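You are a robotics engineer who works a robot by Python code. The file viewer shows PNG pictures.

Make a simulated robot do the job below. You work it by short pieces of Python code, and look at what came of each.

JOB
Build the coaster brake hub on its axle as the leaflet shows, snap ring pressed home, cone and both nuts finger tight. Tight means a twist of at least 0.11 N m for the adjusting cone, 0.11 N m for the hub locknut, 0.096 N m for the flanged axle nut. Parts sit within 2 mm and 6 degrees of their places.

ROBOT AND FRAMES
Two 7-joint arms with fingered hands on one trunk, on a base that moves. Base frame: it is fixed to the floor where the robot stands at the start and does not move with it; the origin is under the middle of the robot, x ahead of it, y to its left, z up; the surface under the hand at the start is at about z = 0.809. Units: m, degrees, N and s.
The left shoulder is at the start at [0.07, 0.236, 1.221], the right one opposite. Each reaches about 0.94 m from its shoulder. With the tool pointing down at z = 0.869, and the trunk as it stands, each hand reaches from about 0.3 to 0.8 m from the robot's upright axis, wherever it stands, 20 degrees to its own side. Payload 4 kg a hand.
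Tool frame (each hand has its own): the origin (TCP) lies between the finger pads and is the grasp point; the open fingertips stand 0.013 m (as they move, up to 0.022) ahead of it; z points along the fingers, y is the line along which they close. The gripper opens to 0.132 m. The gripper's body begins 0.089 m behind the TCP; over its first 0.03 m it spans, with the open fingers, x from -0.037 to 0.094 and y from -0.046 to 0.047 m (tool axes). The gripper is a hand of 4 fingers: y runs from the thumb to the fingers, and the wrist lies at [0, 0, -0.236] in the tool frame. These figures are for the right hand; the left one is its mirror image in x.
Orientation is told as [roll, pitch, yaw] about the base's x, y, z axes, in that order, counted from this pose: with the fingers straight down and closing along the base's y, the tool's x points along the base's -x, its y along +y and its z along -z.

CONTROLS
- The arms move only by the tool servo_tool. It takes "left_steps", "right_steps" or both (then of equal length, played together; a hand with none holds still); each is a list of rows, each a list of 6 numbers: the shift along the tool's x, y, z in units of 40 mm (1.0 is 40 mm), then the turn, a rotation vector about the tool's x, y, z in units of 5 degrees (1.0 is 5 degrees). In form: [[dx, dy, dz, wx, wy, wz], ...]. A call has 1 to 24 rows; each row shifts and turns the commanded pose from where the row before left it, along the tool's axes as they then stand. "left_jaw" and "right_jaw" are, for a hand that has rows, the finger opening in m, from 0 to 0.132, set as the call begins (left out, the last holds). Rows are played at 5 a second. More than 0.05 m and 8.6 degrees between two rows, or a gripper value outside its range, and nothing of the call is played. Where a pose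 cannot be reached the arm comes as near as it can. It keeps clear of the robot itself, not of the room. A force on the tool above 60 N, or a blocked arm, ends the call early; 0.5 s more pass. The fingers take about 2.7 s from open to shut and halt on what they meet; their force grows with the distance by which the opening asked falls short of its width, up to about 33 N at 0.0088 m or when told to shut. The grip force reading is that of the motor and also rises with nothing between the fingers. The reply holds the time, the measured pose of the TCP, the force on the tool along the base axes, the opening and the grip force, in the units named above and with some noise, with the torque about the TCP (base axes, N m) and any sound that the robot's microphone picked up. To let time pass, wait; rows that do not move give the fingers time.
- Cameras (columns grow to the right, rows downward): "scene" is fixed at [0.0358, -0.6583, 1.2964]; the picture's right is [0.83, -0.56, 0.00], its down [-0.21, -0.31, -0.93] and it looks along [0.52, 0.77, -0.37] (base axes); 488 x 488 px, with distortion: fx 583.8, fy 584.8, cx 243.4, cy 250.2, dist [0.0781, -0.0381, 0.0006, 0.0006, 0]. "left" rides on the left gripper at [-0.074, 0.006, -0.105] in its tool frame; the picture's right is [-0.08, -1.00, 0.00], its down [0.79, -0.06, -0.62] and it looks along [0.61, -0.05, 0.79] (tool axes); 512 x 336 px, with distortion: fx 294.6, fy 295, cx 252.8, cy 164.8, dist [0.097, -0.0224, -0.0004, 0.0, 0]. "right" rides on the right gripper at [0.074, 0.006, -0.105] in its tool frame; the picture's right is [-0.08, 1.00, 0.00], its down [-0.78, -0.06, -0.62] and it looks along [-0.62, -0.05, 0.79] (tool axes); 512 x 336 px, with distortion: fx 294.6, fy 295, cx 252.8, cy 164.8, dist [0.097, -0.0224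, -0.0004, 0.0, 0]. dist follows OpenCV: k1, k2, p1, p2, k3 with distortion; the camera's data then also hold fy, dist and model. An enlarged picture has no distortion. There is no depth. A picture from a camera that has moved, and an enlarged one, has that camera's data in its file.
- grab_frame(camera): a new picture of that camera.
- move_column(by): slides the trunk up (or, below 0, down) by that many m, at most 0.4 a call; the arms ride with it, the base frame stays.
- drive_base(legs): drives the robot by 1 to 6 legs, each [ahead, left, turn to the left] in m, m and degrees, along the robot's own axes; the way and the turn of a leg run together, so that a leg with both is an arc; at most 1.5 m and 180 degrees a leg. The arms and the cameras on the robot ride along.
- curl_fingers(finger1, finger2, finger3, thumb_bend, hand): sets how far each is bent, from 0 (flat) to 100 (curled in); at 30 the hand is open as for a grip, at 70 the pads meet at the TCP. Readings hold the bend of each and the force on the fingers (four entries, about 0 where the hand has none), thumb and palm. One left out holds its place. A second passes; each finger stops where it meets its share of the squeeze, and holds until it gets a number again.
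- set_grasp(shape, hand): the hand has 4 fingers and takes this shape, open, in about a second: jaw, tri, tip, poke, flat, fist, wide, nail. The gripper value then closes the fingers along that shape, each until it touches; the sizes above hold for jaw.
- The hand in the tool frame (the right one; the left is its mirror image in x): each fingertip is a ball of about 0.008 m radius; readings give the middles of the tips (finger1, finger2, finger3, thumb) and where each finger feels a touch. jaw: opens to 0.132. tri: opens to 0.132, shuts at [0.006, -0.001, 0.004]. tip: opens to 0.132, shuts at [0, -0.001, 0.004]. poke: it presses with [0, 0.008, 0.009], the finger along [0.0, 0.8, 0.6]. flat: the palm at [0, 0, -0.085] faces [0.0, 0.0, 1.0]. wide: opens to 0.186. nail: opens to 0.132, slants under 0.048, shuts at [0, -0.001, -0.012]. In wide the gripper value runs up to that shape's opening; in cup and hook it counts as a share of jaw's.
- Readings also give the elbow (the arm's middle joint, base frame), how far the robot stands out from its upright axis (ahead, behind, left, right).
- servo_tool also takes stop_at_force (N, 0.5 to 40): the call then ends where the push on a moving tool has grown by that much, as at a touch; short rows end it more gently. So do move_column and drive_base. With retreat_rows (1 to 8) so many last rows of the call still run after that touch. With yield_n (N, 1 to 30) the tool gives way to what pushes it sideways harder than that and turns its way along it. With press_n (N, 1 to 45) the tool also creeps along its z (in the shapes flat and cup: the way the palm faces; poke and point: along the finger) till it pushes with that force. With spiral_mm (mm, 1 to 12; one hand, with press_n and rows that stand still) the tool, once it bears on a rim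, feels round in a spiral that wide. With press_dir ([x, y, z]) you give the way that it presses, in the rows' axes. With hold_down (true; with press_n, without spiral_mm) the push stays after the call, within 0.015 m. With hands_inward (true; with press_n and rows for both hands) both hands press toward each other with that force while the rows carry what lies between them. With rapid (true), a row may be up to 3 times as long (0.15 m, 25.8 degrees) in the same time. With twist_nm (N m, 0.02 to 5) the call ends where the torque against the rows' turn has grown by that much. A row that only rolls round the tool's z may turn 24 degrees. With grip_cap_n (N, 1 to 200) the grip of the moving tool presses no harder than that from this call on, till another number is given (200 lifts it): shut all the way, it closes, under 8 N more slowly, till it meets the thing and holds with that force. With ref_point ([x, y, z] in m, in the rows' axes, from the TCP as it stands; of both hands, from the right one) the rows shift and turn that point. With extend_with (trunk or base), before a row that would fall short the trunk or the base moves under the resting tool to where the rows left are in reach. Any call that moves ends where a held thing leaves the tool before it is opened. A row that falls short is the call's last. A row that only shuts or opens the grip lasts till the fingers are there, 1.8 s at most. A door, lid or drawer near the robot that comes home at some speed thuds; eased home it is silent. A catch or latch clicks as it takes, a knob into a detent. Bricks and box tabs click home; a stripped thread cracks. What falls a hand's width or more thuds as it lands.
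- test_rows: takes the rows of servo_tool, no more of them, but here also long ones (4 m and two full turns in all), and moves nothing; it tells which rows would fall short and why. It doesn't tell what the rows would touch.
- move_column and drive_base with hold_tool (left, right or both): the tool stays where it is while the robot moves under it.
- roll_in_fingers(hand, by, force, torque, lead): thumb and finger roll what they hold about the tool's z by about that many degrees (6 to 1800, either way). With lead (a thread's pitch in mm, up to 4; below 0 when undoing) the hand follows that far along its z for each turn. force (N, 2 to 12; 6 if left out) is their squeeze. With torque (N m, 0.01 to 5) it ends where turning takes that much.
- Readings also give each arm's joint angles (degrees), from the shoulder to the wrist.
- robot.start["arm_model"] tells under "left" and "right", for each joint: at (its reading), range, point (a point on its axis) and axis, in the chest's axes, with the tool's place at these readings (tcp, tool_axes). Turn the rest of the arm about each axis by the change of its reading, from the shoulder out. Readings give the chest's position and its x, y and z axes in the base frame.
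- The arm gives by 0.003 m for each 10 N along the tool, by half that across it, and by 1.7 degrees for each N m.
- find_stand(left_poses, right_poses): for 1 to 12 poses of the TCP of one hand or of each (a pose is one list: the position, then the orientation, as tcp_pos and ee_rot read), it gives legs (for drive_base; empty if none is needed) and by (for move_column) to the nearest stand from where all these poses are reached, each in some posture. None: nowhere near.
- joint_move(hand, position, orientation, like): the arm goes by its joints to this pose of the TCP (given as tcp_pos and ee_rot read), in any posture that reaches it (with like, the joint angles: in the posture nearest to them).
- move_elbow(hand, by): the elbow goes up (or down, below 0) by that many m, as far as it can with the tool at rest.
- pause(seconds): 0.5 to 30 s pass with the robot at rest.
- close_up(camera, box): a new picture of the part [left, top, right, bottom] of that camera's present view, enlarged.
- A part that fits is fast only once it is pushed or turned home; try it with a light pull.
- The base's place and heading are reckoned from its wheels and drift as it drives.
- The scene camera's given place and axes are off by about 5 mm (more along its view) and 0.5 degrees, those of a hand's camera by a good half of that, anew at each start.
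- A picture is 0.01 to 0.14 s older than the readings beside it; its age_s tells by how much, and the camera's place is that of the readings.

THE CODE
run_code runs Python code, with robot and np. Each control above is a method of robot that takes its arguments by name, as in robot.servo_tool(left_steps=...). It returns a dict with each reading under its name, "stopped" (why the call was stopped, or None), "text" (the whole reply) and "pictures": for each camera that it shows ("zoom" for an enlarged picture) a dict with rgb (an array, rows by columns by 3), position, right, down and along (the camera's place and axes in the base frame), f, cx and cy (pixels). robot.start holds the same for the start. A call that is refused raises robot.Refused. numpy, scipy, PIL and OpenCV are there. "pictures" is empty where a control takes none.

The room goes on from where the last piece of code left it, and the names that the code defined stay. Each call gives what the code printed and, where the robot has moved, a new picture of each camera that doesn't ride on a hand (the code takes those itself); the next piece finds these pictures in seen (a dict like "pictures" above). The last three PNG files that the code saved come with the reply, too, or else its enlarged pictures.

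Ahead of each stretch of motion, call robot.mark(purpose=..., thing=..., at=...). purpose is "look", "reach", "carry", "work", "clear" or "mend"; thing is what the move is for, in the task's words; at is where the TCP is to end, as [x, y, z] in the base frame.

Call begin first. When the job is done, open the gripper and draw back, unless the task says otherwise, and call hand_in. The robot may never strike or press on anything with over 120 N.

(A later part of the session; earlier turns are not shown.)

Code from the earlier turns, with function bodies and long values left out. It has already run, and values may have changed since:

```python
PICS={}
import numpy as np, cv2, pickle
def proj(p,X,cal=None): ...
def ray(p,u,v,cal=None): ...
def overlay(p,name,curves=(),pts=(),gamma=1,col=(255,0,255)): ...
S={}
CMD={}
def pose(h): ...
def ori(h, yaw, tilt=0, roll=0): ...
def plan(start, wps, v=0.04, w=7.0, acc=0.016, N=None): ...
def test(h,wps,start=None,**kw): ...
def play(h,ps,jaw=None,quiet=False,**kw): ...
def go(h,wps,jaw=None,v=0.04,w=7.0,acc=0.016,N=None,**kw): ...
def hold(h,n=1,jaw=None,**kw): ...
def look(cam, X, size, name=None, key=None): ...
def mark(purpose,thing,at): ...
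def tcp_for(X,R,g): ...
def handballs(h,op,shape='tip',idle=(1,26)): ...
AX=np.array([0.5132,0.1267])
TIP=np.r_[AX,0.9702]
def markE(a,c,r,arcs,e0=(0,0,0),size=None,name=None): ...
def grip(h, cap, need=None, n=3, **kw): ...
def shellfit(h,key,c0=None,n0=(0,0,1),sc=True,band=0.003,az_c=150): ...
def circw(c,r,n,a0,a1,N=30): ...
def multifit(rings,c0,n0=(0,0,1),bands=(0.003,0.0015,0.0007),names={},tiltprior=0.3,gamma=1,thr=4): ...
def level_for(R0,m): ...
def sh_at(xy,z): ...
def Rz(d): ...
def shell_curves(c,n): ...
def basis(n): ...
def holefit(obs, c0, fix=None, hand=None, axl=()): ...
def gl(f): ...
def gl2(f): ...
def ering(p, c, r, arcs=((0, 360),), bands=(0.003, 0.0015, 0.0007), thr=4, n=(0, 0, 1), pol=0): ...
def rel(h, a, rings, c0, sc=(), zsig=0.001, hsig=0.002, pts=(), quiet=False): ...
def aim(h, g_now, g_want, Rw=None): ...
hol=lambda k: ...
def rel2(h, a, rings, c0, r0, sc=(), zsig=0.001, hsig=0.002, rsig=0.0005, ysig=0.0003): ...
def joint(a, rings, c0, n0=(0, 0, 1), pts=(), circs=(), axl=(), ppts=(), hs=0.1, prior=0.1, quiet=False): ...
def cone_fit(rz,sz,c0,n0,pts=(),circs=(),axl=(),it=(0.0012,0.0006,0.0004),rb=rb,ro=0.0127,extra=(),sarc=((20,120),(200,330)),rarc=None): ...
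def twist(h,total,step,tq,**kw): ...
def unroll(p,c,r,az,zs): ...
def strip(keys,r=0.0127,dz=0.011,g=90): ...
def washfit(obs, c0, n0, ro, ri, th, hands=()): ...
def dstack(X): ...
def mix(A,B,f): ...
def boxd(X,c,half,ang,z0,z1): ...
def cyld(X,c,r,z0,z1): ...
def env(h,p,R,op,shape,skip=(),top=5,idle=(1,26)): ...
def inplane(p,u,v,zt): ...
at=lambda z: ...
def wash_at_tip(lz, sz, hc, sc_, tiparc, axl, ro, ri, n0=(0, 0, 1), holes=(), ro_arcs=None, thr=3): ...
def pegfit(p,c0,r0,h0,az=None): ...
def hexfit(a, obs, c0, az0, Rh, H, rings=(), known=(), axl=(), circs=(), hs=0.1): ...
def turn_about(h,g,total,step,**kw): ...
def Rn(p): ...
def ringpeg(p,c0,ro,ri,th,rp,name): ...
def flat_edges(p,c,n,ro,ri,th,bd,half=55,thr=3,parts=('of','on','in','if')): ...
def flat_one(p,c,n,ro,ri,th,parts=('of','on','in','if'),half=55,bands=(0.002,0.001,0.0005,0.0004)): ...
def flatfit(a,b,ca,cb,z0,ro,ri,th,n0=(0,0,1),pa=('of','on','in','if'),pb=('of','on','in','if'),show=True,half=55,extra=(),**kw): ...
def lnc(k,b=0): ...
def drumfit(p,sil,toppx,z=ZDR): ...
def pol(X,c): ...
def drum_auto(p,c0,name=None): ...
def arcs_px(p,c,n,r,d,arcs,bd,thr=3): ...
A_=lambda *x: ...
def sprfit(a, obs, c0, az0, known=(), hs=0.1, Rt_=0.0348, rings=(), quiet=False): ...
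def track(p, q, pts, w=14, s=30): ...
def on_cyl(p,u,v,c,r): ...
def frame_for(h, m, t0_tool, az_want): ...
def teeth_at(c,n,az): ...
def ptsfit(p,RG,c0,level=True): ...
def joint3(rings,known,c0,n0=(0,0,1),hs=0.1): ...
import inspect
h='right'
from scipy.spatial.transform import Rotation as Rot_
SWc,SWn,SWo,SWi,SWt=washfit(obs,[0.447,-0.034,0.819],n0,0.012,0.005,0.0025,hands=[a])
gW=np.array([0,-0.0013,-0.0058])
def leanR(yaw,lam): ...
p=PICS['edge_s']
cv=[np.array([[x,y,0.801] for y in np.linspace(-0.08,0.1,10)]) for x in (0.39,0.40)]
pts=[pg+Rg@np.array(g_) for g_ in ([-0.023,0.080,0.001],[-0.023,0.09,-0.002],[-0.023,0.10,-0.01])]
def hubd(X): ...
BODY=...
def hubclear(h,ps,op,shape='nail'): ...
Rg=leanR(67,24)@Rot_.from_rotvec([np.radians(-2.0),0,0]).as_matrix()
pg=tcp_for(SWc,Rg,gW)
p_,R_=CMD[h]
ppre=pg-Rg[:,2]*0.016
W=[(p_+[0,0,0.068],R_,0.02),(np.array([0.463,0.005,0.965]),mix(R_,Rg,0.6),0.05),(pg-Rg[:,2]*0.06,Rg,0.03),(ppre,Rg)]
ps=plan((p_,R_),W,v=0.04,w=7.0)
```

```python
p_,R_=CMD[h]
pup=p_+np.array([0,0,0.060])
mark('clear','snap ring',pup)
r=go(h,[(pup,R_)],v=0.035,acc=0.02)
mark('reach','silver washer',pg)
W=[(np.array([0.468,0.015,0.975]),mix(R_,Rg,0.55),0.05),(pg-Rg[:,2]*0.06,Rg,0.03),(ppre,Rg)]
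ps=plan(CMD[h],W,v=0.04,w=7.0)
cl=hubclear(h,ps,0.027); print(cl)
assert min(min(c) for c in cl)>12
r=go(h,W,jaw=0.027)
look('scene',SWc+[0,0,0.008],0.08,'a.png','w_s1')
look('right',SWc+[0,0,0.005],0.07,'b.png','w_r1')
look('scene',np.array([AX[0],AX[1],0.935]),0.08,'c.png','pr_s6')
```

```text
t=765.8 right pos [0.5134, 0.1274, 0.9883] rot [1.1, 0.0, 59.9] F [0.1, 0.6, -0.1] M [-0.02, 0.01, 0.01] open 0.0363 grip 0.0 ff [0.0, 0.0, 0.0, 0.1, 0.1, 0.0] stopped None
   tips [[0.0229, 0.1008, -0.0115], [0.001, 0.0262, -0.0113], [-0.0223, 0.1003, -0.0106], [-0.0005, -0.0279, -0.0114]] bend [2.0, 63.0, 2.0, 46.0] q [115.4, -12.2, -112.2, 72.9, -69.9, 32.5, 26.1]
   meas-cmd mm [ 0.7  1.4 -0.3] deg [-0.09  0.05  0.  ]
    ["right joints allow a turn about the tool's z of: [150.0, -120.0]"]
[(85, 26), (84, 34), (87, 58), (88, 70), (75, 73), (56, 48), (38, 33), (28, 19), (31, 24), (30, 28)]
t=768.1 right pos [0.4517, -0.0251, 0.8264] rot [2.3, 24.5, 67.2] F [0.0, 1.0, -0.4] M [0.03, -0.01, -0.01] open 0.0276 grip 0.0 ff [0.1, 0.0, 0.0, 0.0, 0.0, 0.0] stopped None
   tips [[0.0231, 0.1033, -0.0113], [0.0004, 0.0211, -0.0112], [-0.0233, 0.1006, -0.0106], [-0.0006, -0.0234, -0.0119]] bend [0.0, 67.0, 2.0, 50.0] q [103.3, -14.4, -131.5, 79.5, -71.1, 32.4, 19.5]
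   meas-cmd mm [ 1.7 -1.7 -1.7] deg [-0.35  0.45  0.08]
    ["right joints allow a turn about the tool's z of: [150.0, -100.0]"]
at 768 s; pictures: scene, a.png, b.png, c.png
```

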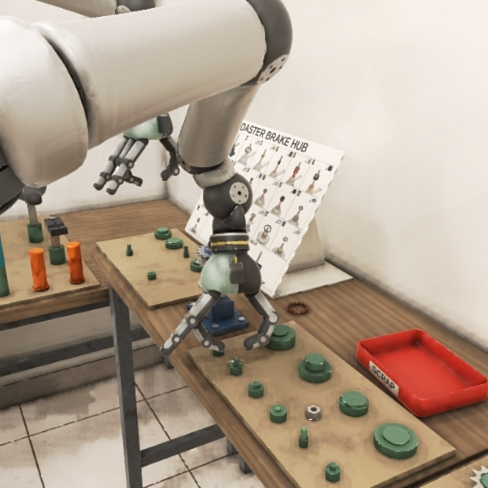

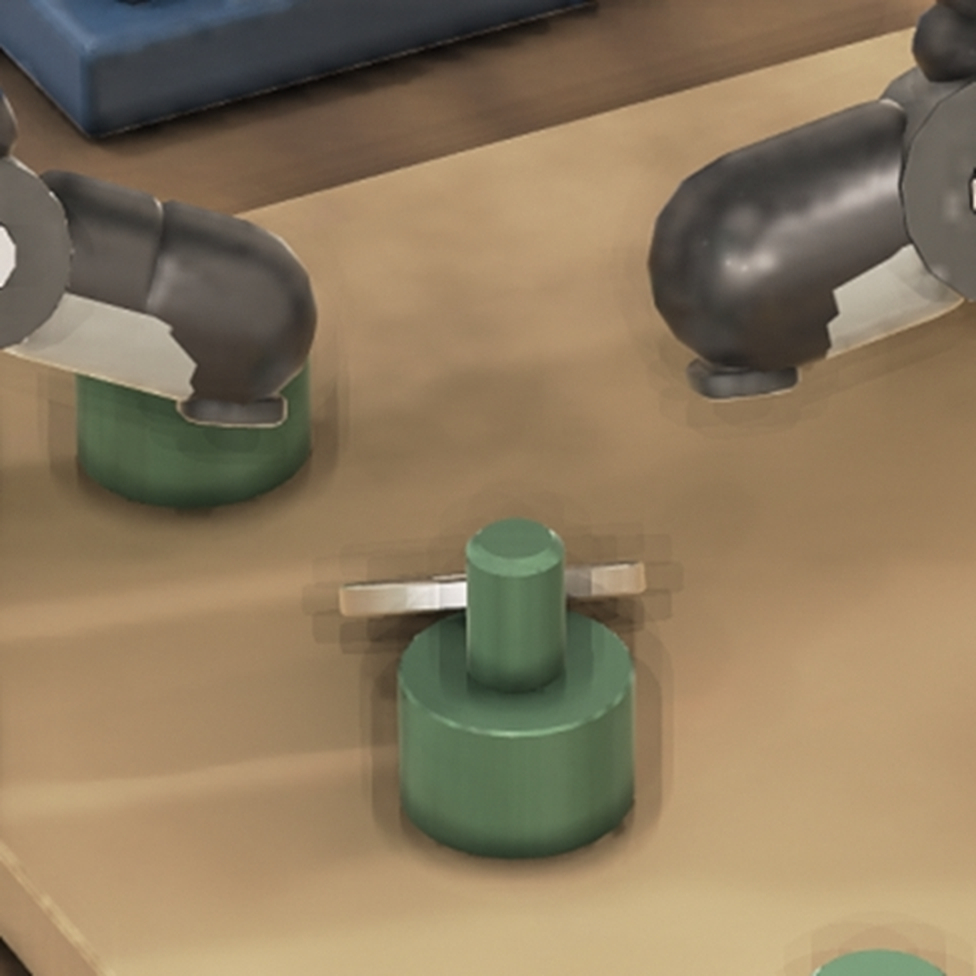

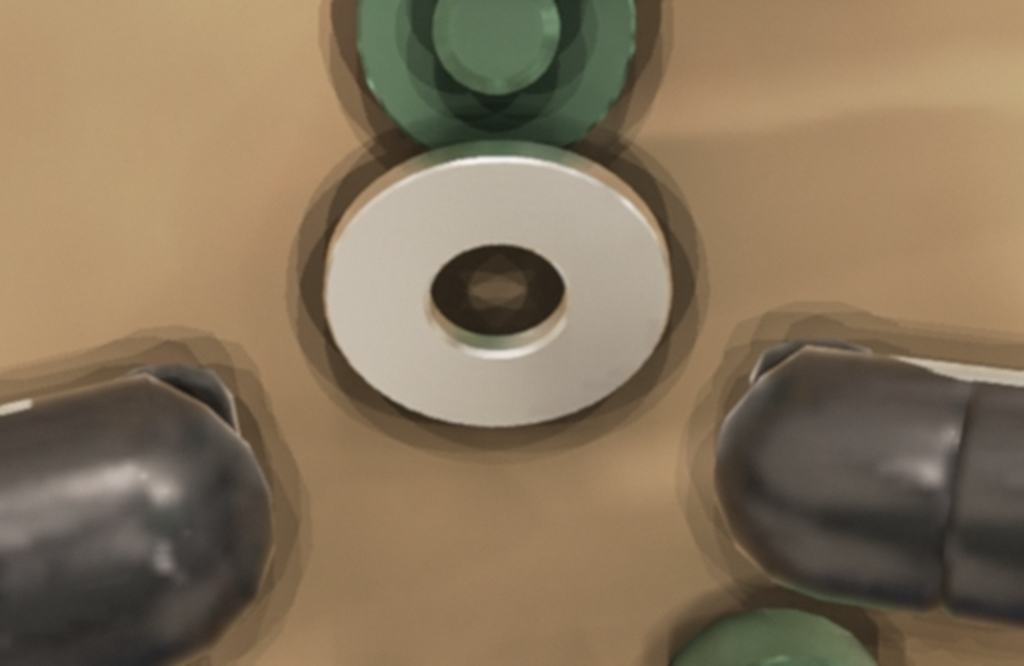

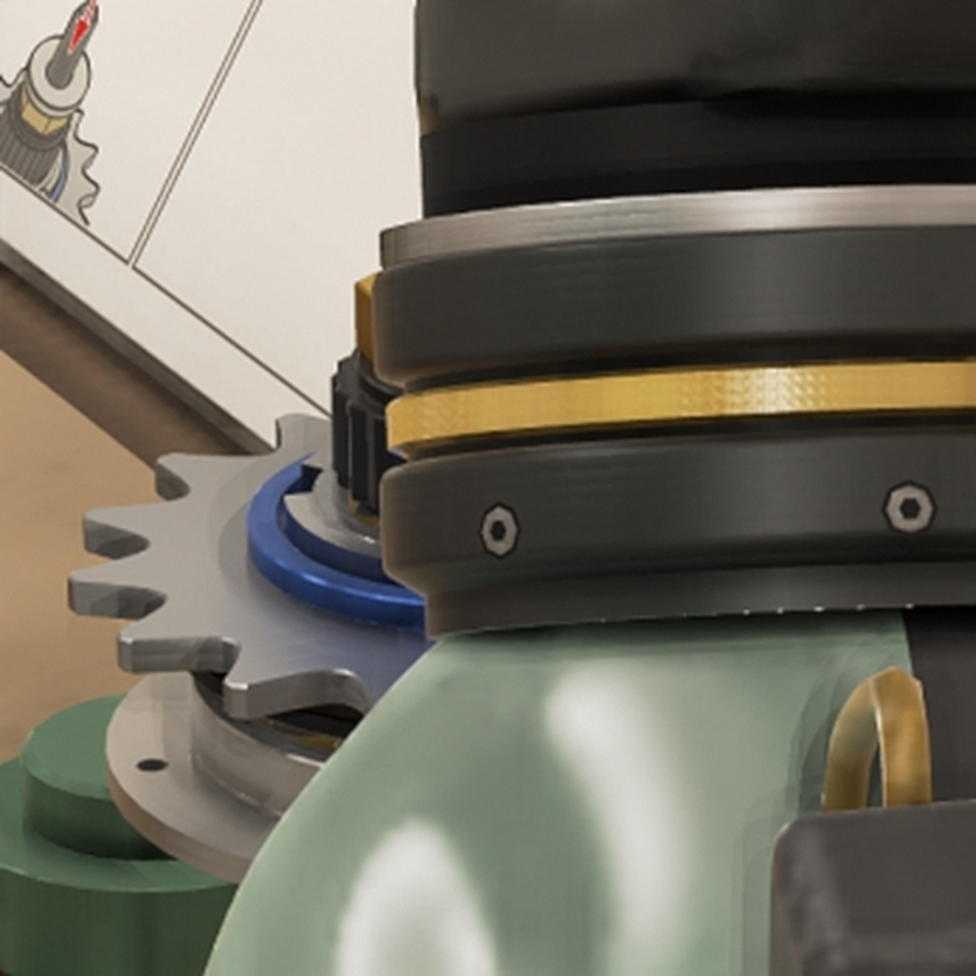

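```python
a=PICS['w_r1']; q,Rt=a['tcp']; a['dp']=np.zeros(6)
c_,n_=SWc.copy(),SWn.copy()
# start the ring fit from the seen centre
o,d=ray(a,498,299); c_=o+d*((SWc-o)@SWn)/(d@SWn)
RG,c_,n_=flat_one(a,c_,n_,0.0125,0.00525,0.0024)
print('hand-only fit',(Rt.T@(c_-q)*1000).round(1),(Rt.T@n_).round(3),[len(x[1]) for x in RG])
overlay(a,'b.png',[circw(c_,0.0125,n_,0,360,60),circw(c_,0.00525,n_,0,360,36)])
u,v=proj(a,c_)
for zt in (0.009,0.0108,0.012): print((inplane(a,u,v,zt)*1000).round(1))
for uv in ((236,420),(754,375),(225,378),(765,355)): print('nail',(inplane(a,*uv,-0.004)*1000).round(1))
```

```text
hand-only fit [-0.9 -0.1 11.9] [-0.12   0.01  -0.993] [30, 30, 27, 30]
[1. 0. 9.]
[-0.2 -0.1 10.8]
[-1.  -0.1 12. ]
nail [  1.5 -17.2  -4. ]
nail [ 2.6 16.7 -4. ]
nail [  4.9 -17.3  -4. ]
nail [ 4.1 17.4 -4. ]
at 768 s; pictures: b.png
```

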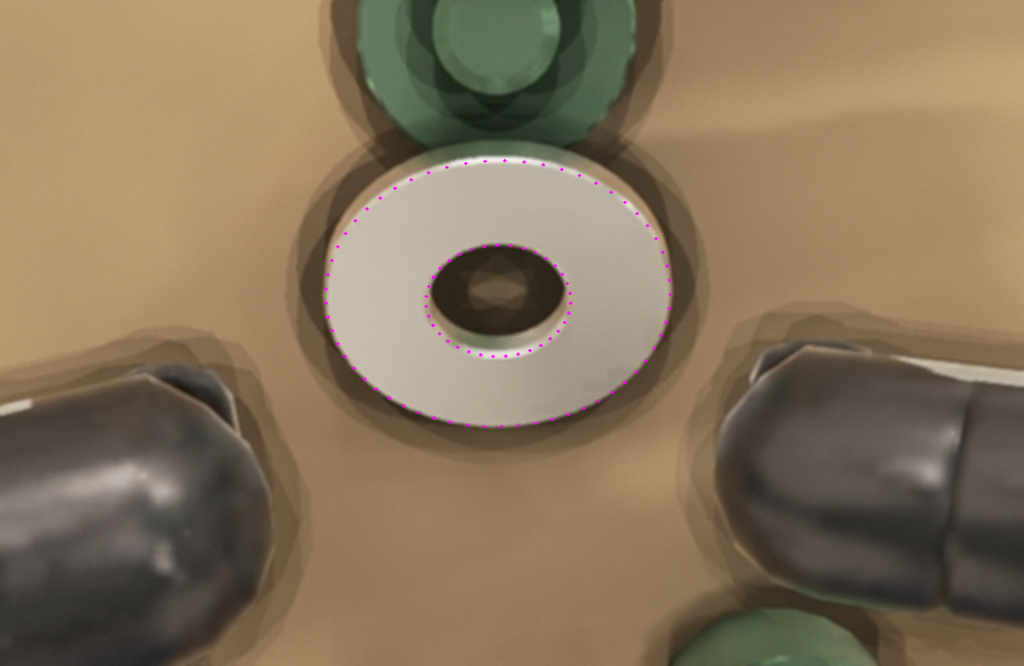

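```python
p_,R_=CMD[h]
pt=p_+pose(h)[1]@np.array([-0.0003,0.0003,0.0160])
r=go(h,[(pt,R_)],v=0.006,acc=0.004,stop_at_force=3)
look('scene',SWc+[0,0,0.003],0.07,'a.png','w_s2')
look('right',SWc,0.06,'b.png','w_r2')
```

```text
t=769.3 right pos [0.4467, -0.03, 0.8131] rot [2.3, 24.5, 67.1] F [-0.3, 0.2, 0.7] M [-0.01, -0.03, 0.03] open 0.0278 grip 0.0 ff [0.1, 0.0, 0.0, 0.1, 0.1, 0.0] stopped None
   tips [[0.0231, 0.1033, -0.0113], [0.0004, 0.0211, -0.0112], [-0.0233, 0.1006, -0.0106], [-0.0006, -0.0234, -0.0119]] bend [0.0, 67.0, 2.0, 50.0] q [101.7, -13.6, -131.9, 80.5, -70.2, 30.3, 20.4]
   meas-cmd mm [ 0.  -1.2 -0.3] deg [-0.35  0.45 -0.02]
    ["right joints allow a turn about the tool's z of: [150.0, -200.0]"]
at 769 s; pictures: scene, a.png, b.png
```

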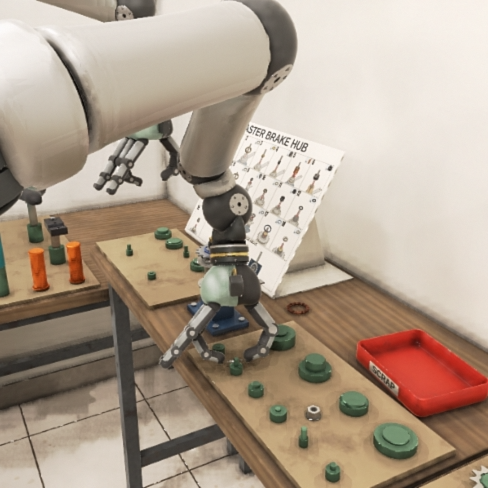

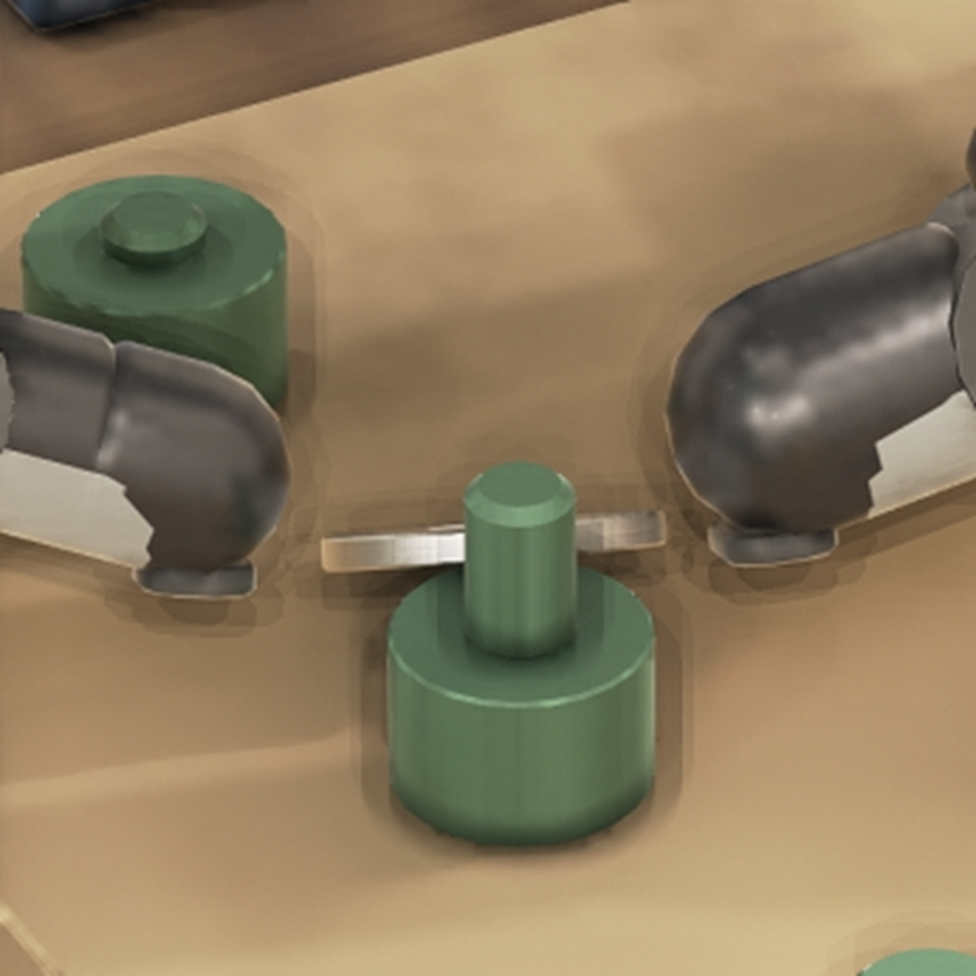

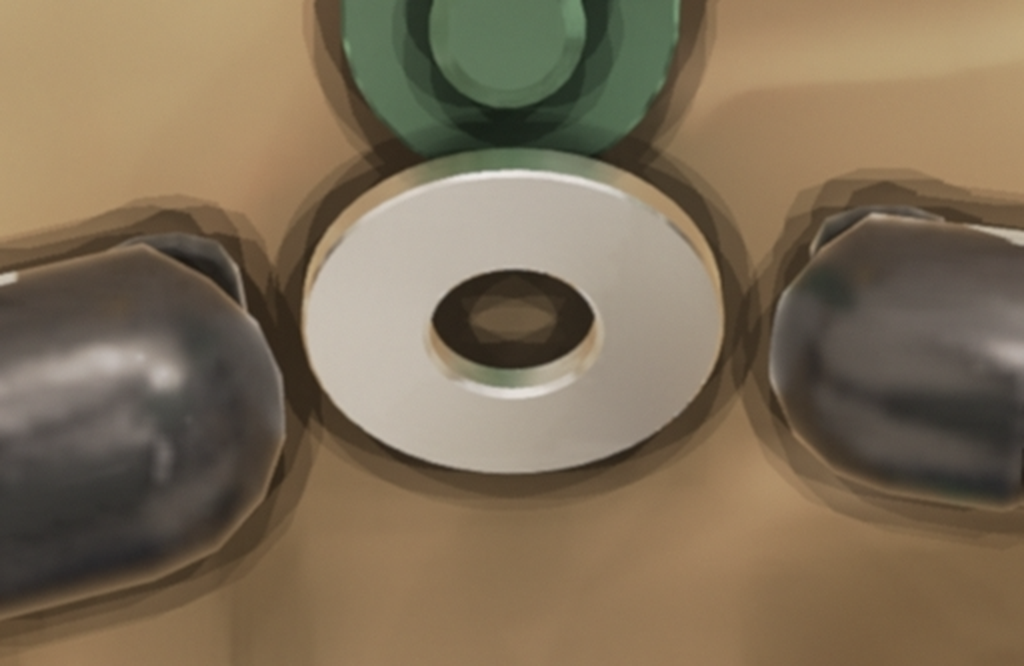

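```python
p_,R_=CMD[h]
pt=p_+pose(h)[1]@np.array([0,-0.0005,-0.0002])
r=play(h,[(pt,R_)]*3,jaw=0.0,grip_cap_n=5)
for i in range(3):
    ff=S['right_finger forces']
    if ff[4]>=3 and sum(ff[:3])>=3: break
    r=hold(h,3)
print(r.get('right_touch'))
look('scene',SWc+[0,0,0.003],0.07,'a.png','w_s3')
look('right',SWc,0.06,'b.png','w_r3')
```

```text
t=770.8 right pos [0.4468, -0.0297, 0.8135] rot [2.4, 24.4, 67.2] F [0.3, 0.0, 0.7] M [0.03, -0.03, 0.0] open 0.018 grip 5.1 ff [0.0, 4.6, 0.0, 0.0, 4.8, 0.0] stopped None
   tips [[0.0234, 0.0917, -0.0032], [-0.0002, 0.0163, -0.011], [-0.023, 0.0921, -0.0043], [-0.0003, -0.0198, -0.0121]] bend [13.0, 71.0, 11.0, 53.0] q [101.8, -13.6, -131.9, 80.4, -70.2, 30.4, 20.3]
   meas-cmd mm [-0.4 -0.7 -0.1] deg [-0.23  0.49  0.04]
    ["right joints allow a turn about the tool's z of: [150.0, -200.0]"]
[None, [-0.001, 0.0117, -0.0042], None, [0.0005, -0.0138, -0.0045]]
at 771 s; pictures: scene, a.png, b.png
```

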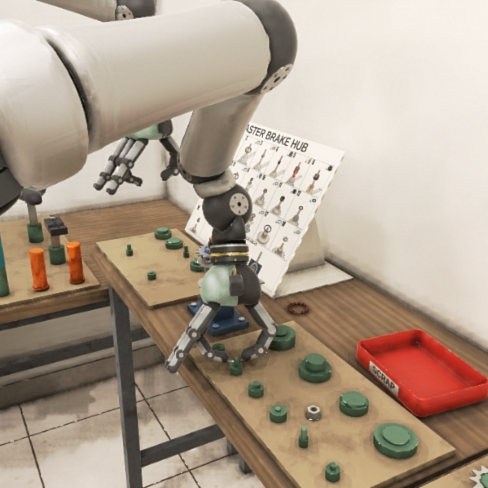

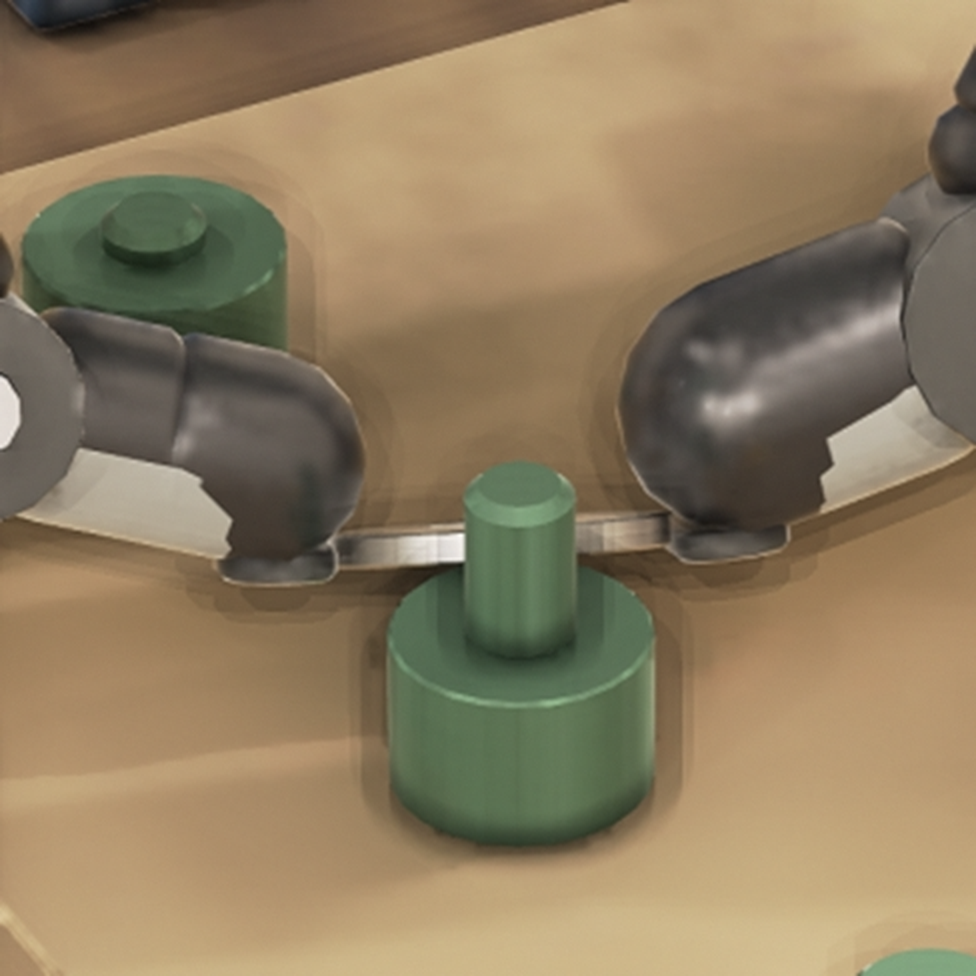

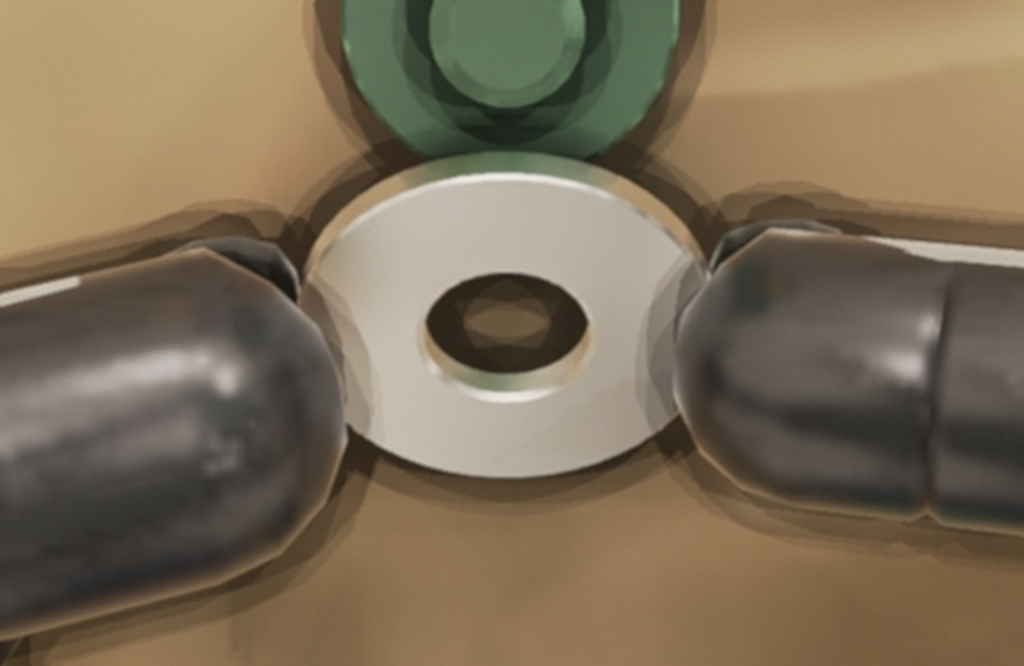

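```python
a=PICS['w_r3']; q,Rt=a['tcp']; a['dp']=np.zeros(6)
o,d=ray(a,507,337); X0=q+Rt@np.array([0,0,-0.0055]); c_=o+d*((X0-o)@SWn)/(d@SWn)
RG,c_,n_=flat_one(a,c_,SWn,0.0125,0.00525,0.0024)
gW=Rt.T@(c_-q); mW=Rt.T@n_
print('hand-only fit',(gW*1000).round(1),mW.round(3),[len(x[1]) for x in RG])
gW=inplane(a,*proj(a,c_),-0.0055); print(gW*1000)
Rc_,Ra_=frame_for(h,mW,np.array([0,1.,0]),154)
pT=tcp_for(TIP+[0,0,0.0024+0.006],Ra_,gW); print(pT,Ra_[:,2])
p_,R_=CMD[h]
W=[(p_+[0,0.002,0.05],mix(R_,Rc_,0.15),0.03),(np.array([0.458,0.005,0.975]),mix(R_,Rc_,0.7),0.05),(pT+[0,0,0.022],Rc_,0.02),(pT,Rc_)]
ps=plan(CMD[h],W,v=0.035,w=6.0,acc=0.012)
print(len(ps),hubclear(h,ps,0.018)); print([q[0].round(3).tolist() for q in ps])
print(test(h,[(w[0],w[1]) for w in W])['text'][:200])
```

```text
hand-only fit [-2.5 -1.7 -3.8] [-0.106 -0.001 -0.994] [28, 30, 28, 29]
[-1.187  -1.6036 -5.5   ]
[0.5115 0.1269 0.973 ] [ 0.0468  0.0946 -0.9944]
12 [(35, 35), (46, 37), (59, 51), (77, 73), (98, 92), (109, 90), (108, 77), (98, 60), (93, 37), (91, 28), (78, 16), (70, 9)]
[[0.447, -0.029, 0.823], [0.447, -0.028, 0.844], [0.448, -0.024, 0.872], [0.451, -0.016, 0.901], [0.454, -0.007, 0.933], [0.461, 0.01, 0.962], [0.472, 0.036, 0.979], [0.485, 0.067, 0.985], [0.498, 0.096, 0.99], [0.507, 0.118, 0.993], [0.511, 0.127, 0.981], [0.511, 0.127, 0.973]]
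every row is in reach
right fingertips at the last pose, as now bent (base frame): [[0.42, 0.146, 0.972], [0.497, 0.133, 0.983], [0.44, 0.187, 0.978], [0.53, 0.117, 0.984]]
every row is in reach
right fingertips at the last pose, as now bent (base frame): [[0.42, 0.146, 0.972], [0.497, 0.133, 0.983], [0.44, 0.187, 0.978], [0.53, 0.117, 0.984]]
at 771 s; pictures: scene
```

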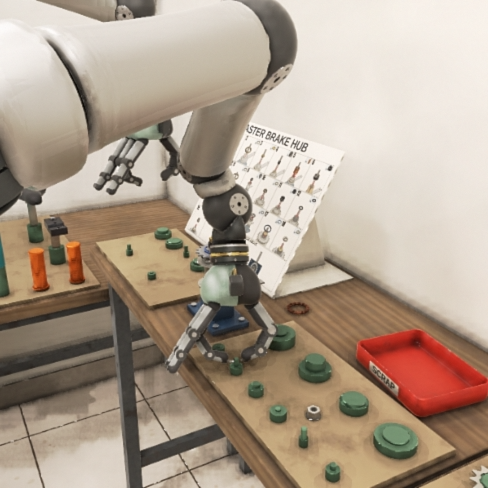

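```python
mark('carry','silver washer',tcp_for([AX[0],AX[1],0.955],Ra_,gW))
r=go(h,W,v=0.032,w=6.0,acc=0.010)
look('scene',TIP+[0,0,0.003],0.06,'a.png','w_s4')
look('right',TIP+[0,0,0.004],0.06,'b.png','w_r4')
look('left',TIP+[0,0,0.002],0.06,'c.png','w_l4')
```

```text
t=773.7 right pos [0.5134, 0.1258, 0.9716] rot [-0.2, -6.1, 64.0] F [0.5, 0.3, -0.9] M [-0.04, -0.03, 0.03] open 0.0177 grip 5.2 ff [0.1, 4.4, 0.0, 0.1, 4.4, 0.0] stopped None
   tips [[0.0224, 0.0831, 0.0012], [-0.0002, 0.0163, -0.011], [-0.0226, 0.0919, -0.0019], [-0.0003, -0.0198, -0.0121]] bend [22.0, 71.0, 13.0, 53.0] q [115.2, -6.6, -112.2, 83.1, -61.8, 24.6, 29.0]
   meas-cmd mm [ 1.9 -1.1 -1.4] deg [-0.27  0.28  0.18]
    ["right joints allow a turn about the tool's z of: [150.0, -150.0]"]
at 774 s; pictures: scene, a.png, b.png, c.png
```

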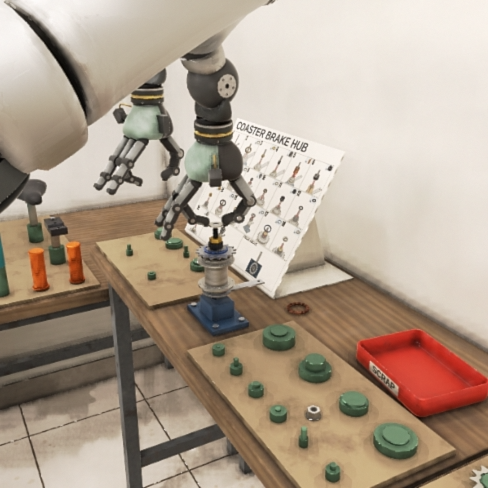

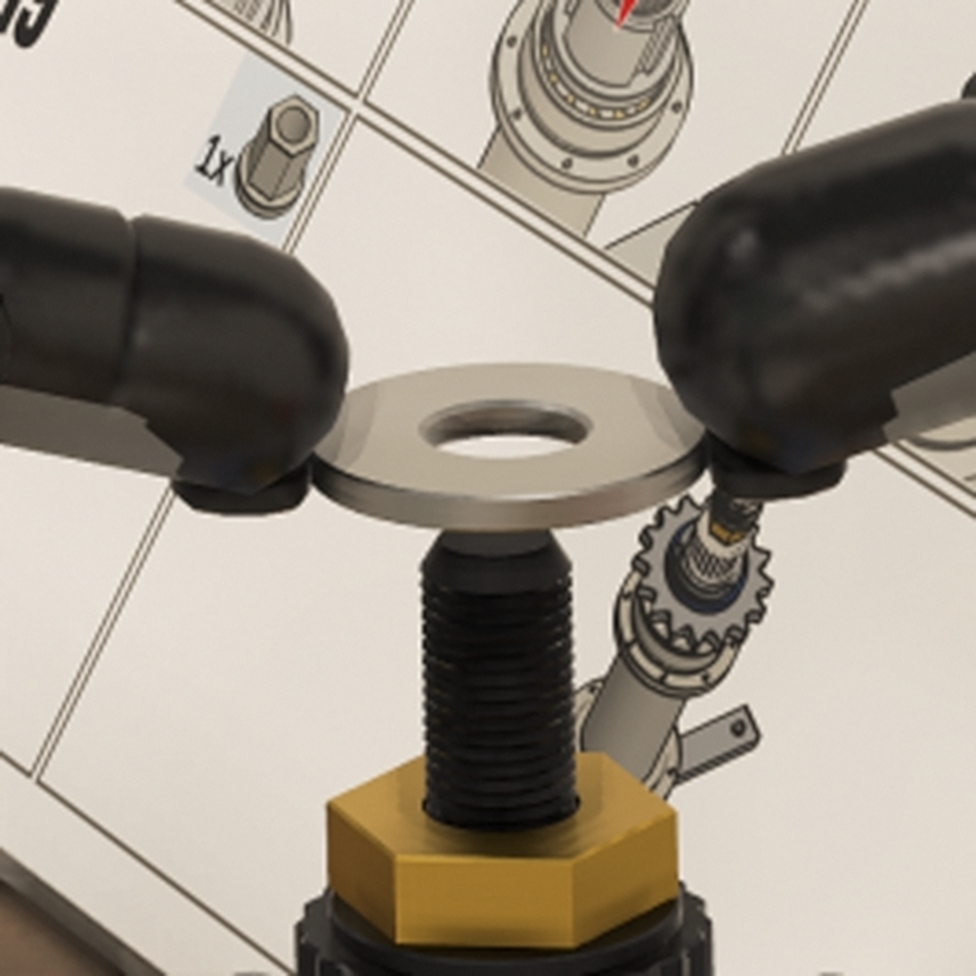

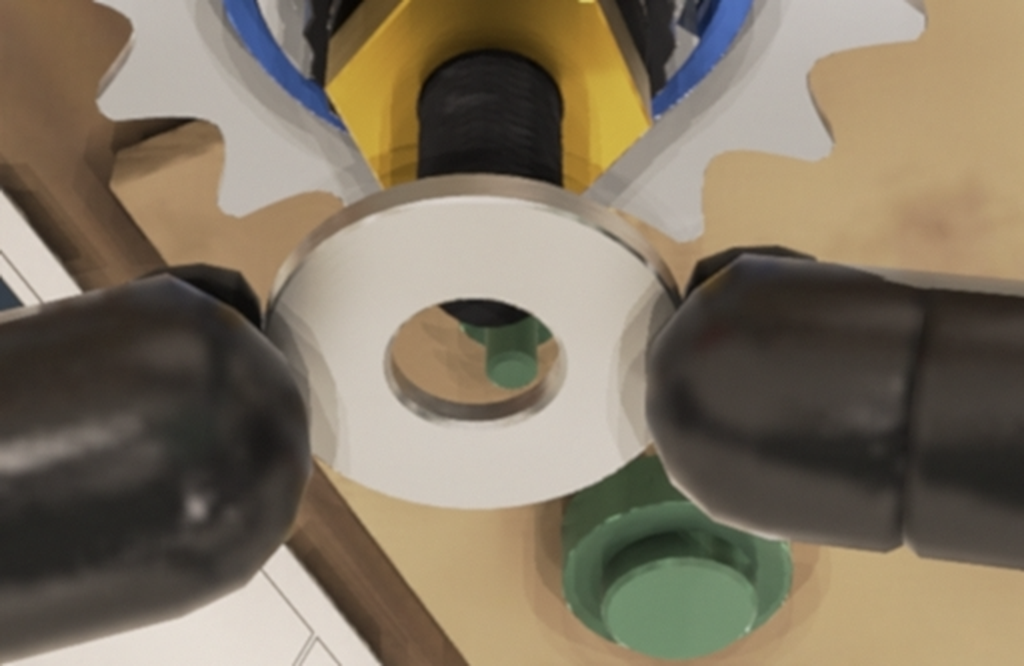

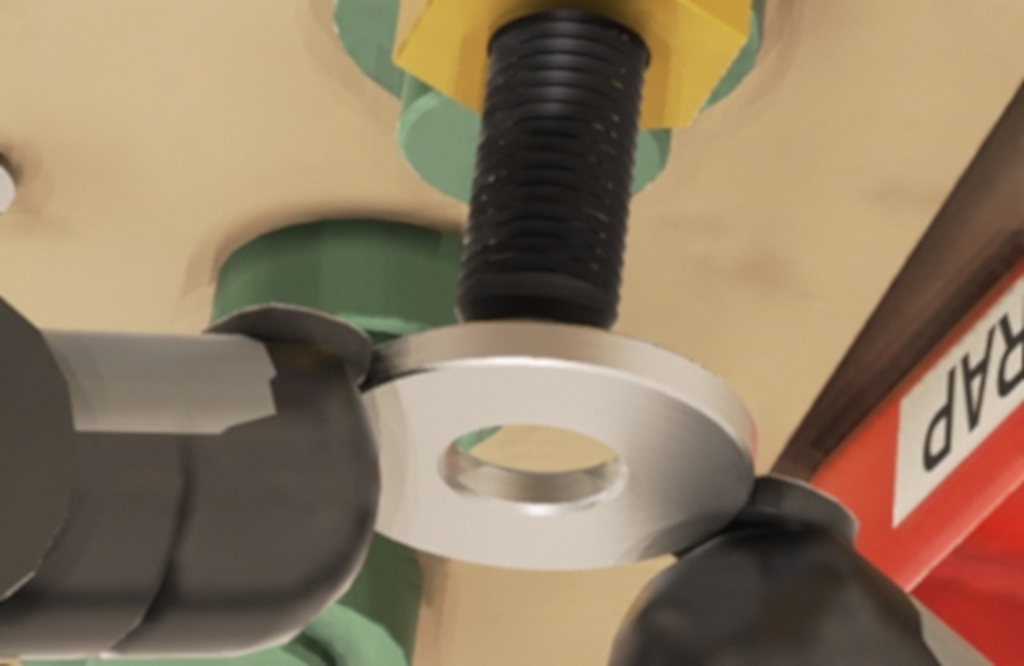

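```python
cW,nW,gW2,mW2,eW=wash_at_tip(PICS['w_r4'],PICS['w_s4'],(475.5,360),(506,428),A_((460,319),(475,325),(492,327),(510,324),(525,318)),[(490.5,100),(490,175)],0.0125,0.0053)
def lat(p,axpts,uv):
    # sideways offset of a point from the axle's line, seen in one picture
    (u0,v0),(u1,v1)=axpts; u=u0+(u1-u0)*(uv[1]-v0)/(v1-v0)
    o,d=ray(p,*uv); o2,d2=ray(p,u,uv[1]); L=np.linalg.norm(TIP-o)
    m=np.array([-d2[1],d2[0]])/np.linalg.norm(d2[:2]); return m,m@((d/np.linalg.norm(d)-d2/np.linalg.norm(d2))[:2])*L*1000
M=[lat(PICS['w_s4'],[(501,800),(497,600)],(506,428)),lat(PICS['w_r4'],[(490.5,100),(490,175)],(475.5,360)),lat(PICS['w_l4'],[(568.5,50),(540,300)],(533,470))]
print(M); print(np.linalg.lstsq(np.array([m for m,_ in M]),np.array([b for _,b in M]),rcond=None)[0])
```

```text
top-TIP [ 0.4 -0.8  7.4] n [0.002 0.004 1.   ] tilt 0.2 hand [-1.1  0.7  0.2] in tool [-0.7 -1.5 -5.8] [-0.111 -0.004 -0.994] maxres 0.26
[(array([-0.8561,  0.5168]), np.float64(-0.7630733911509349)), (array([-0.8608,  0.5089]), np.float64(-0.8042455922688772)), (array([0.9948, 0.102 ]), np.float64(0.6927478288907863))]
[ 0.7283 -0.3086]
at 774 s; pictures: o1.png, o2.png
```

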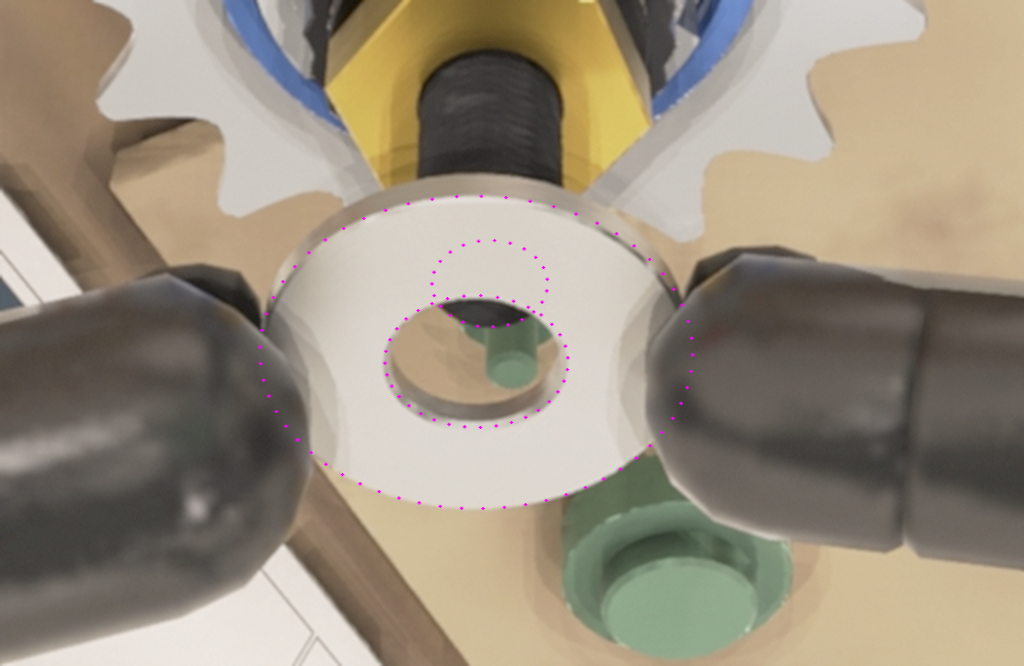

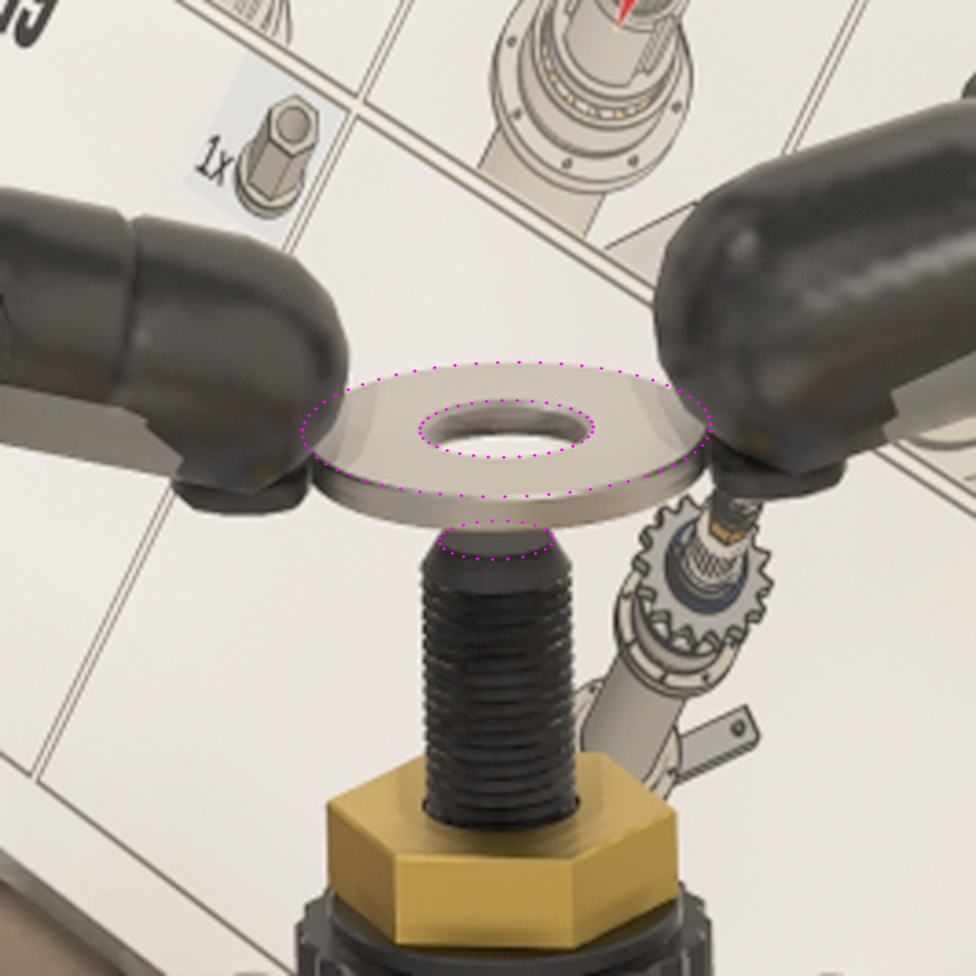

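```python
p_,R_=CMD[h]
r=go(h,[(p_+np.array([-0.00045,0.00035,-0.0040]),R_)],v=0.003,acc=0.003)
look('scene',TIP+[0,0,0.003],0.06,'a.png','w_s5')
look('right',TIP+[0,0,0.004],0.06,'b.png','w_r5')
look('left',TIP+[0,0,0.002],0.06,'c.png','w_l5')
```

```text
t=774.5 right pos [0.5128, 0.1254, 0.9676] rot [-0.2, -6.1, 64.0] F [-0.5, -0.2, 0.2] M [0.01, -0.01, -0.03] open 0.0177 grip 5.2 ff [0.0, 4.4, 0.0, 0.1, 4.5, 0.0] stopped None
   tips [[0.0224, 0.0831, 0.0012], [-0.0002, 0.0163, -0.011], [-0.0226, 0.0919, -0.0019], [-0.0003, -0.0198, -0.0121]] bend [22.0, 71.0, 13.0, 53.0] q [114.8, -6.7, -112.4, 83.0, -61.6, 24.3, 29.0]
   meas-cmd mm [ 1.8 -1.8 -1.4] deg [-0.27  0.28  0.18]
    ["right joints allow a turn about the tool's z of: [150.0, -150.0]"]
at 774 s; pictures: scene, a.png, b.png, c.png
```

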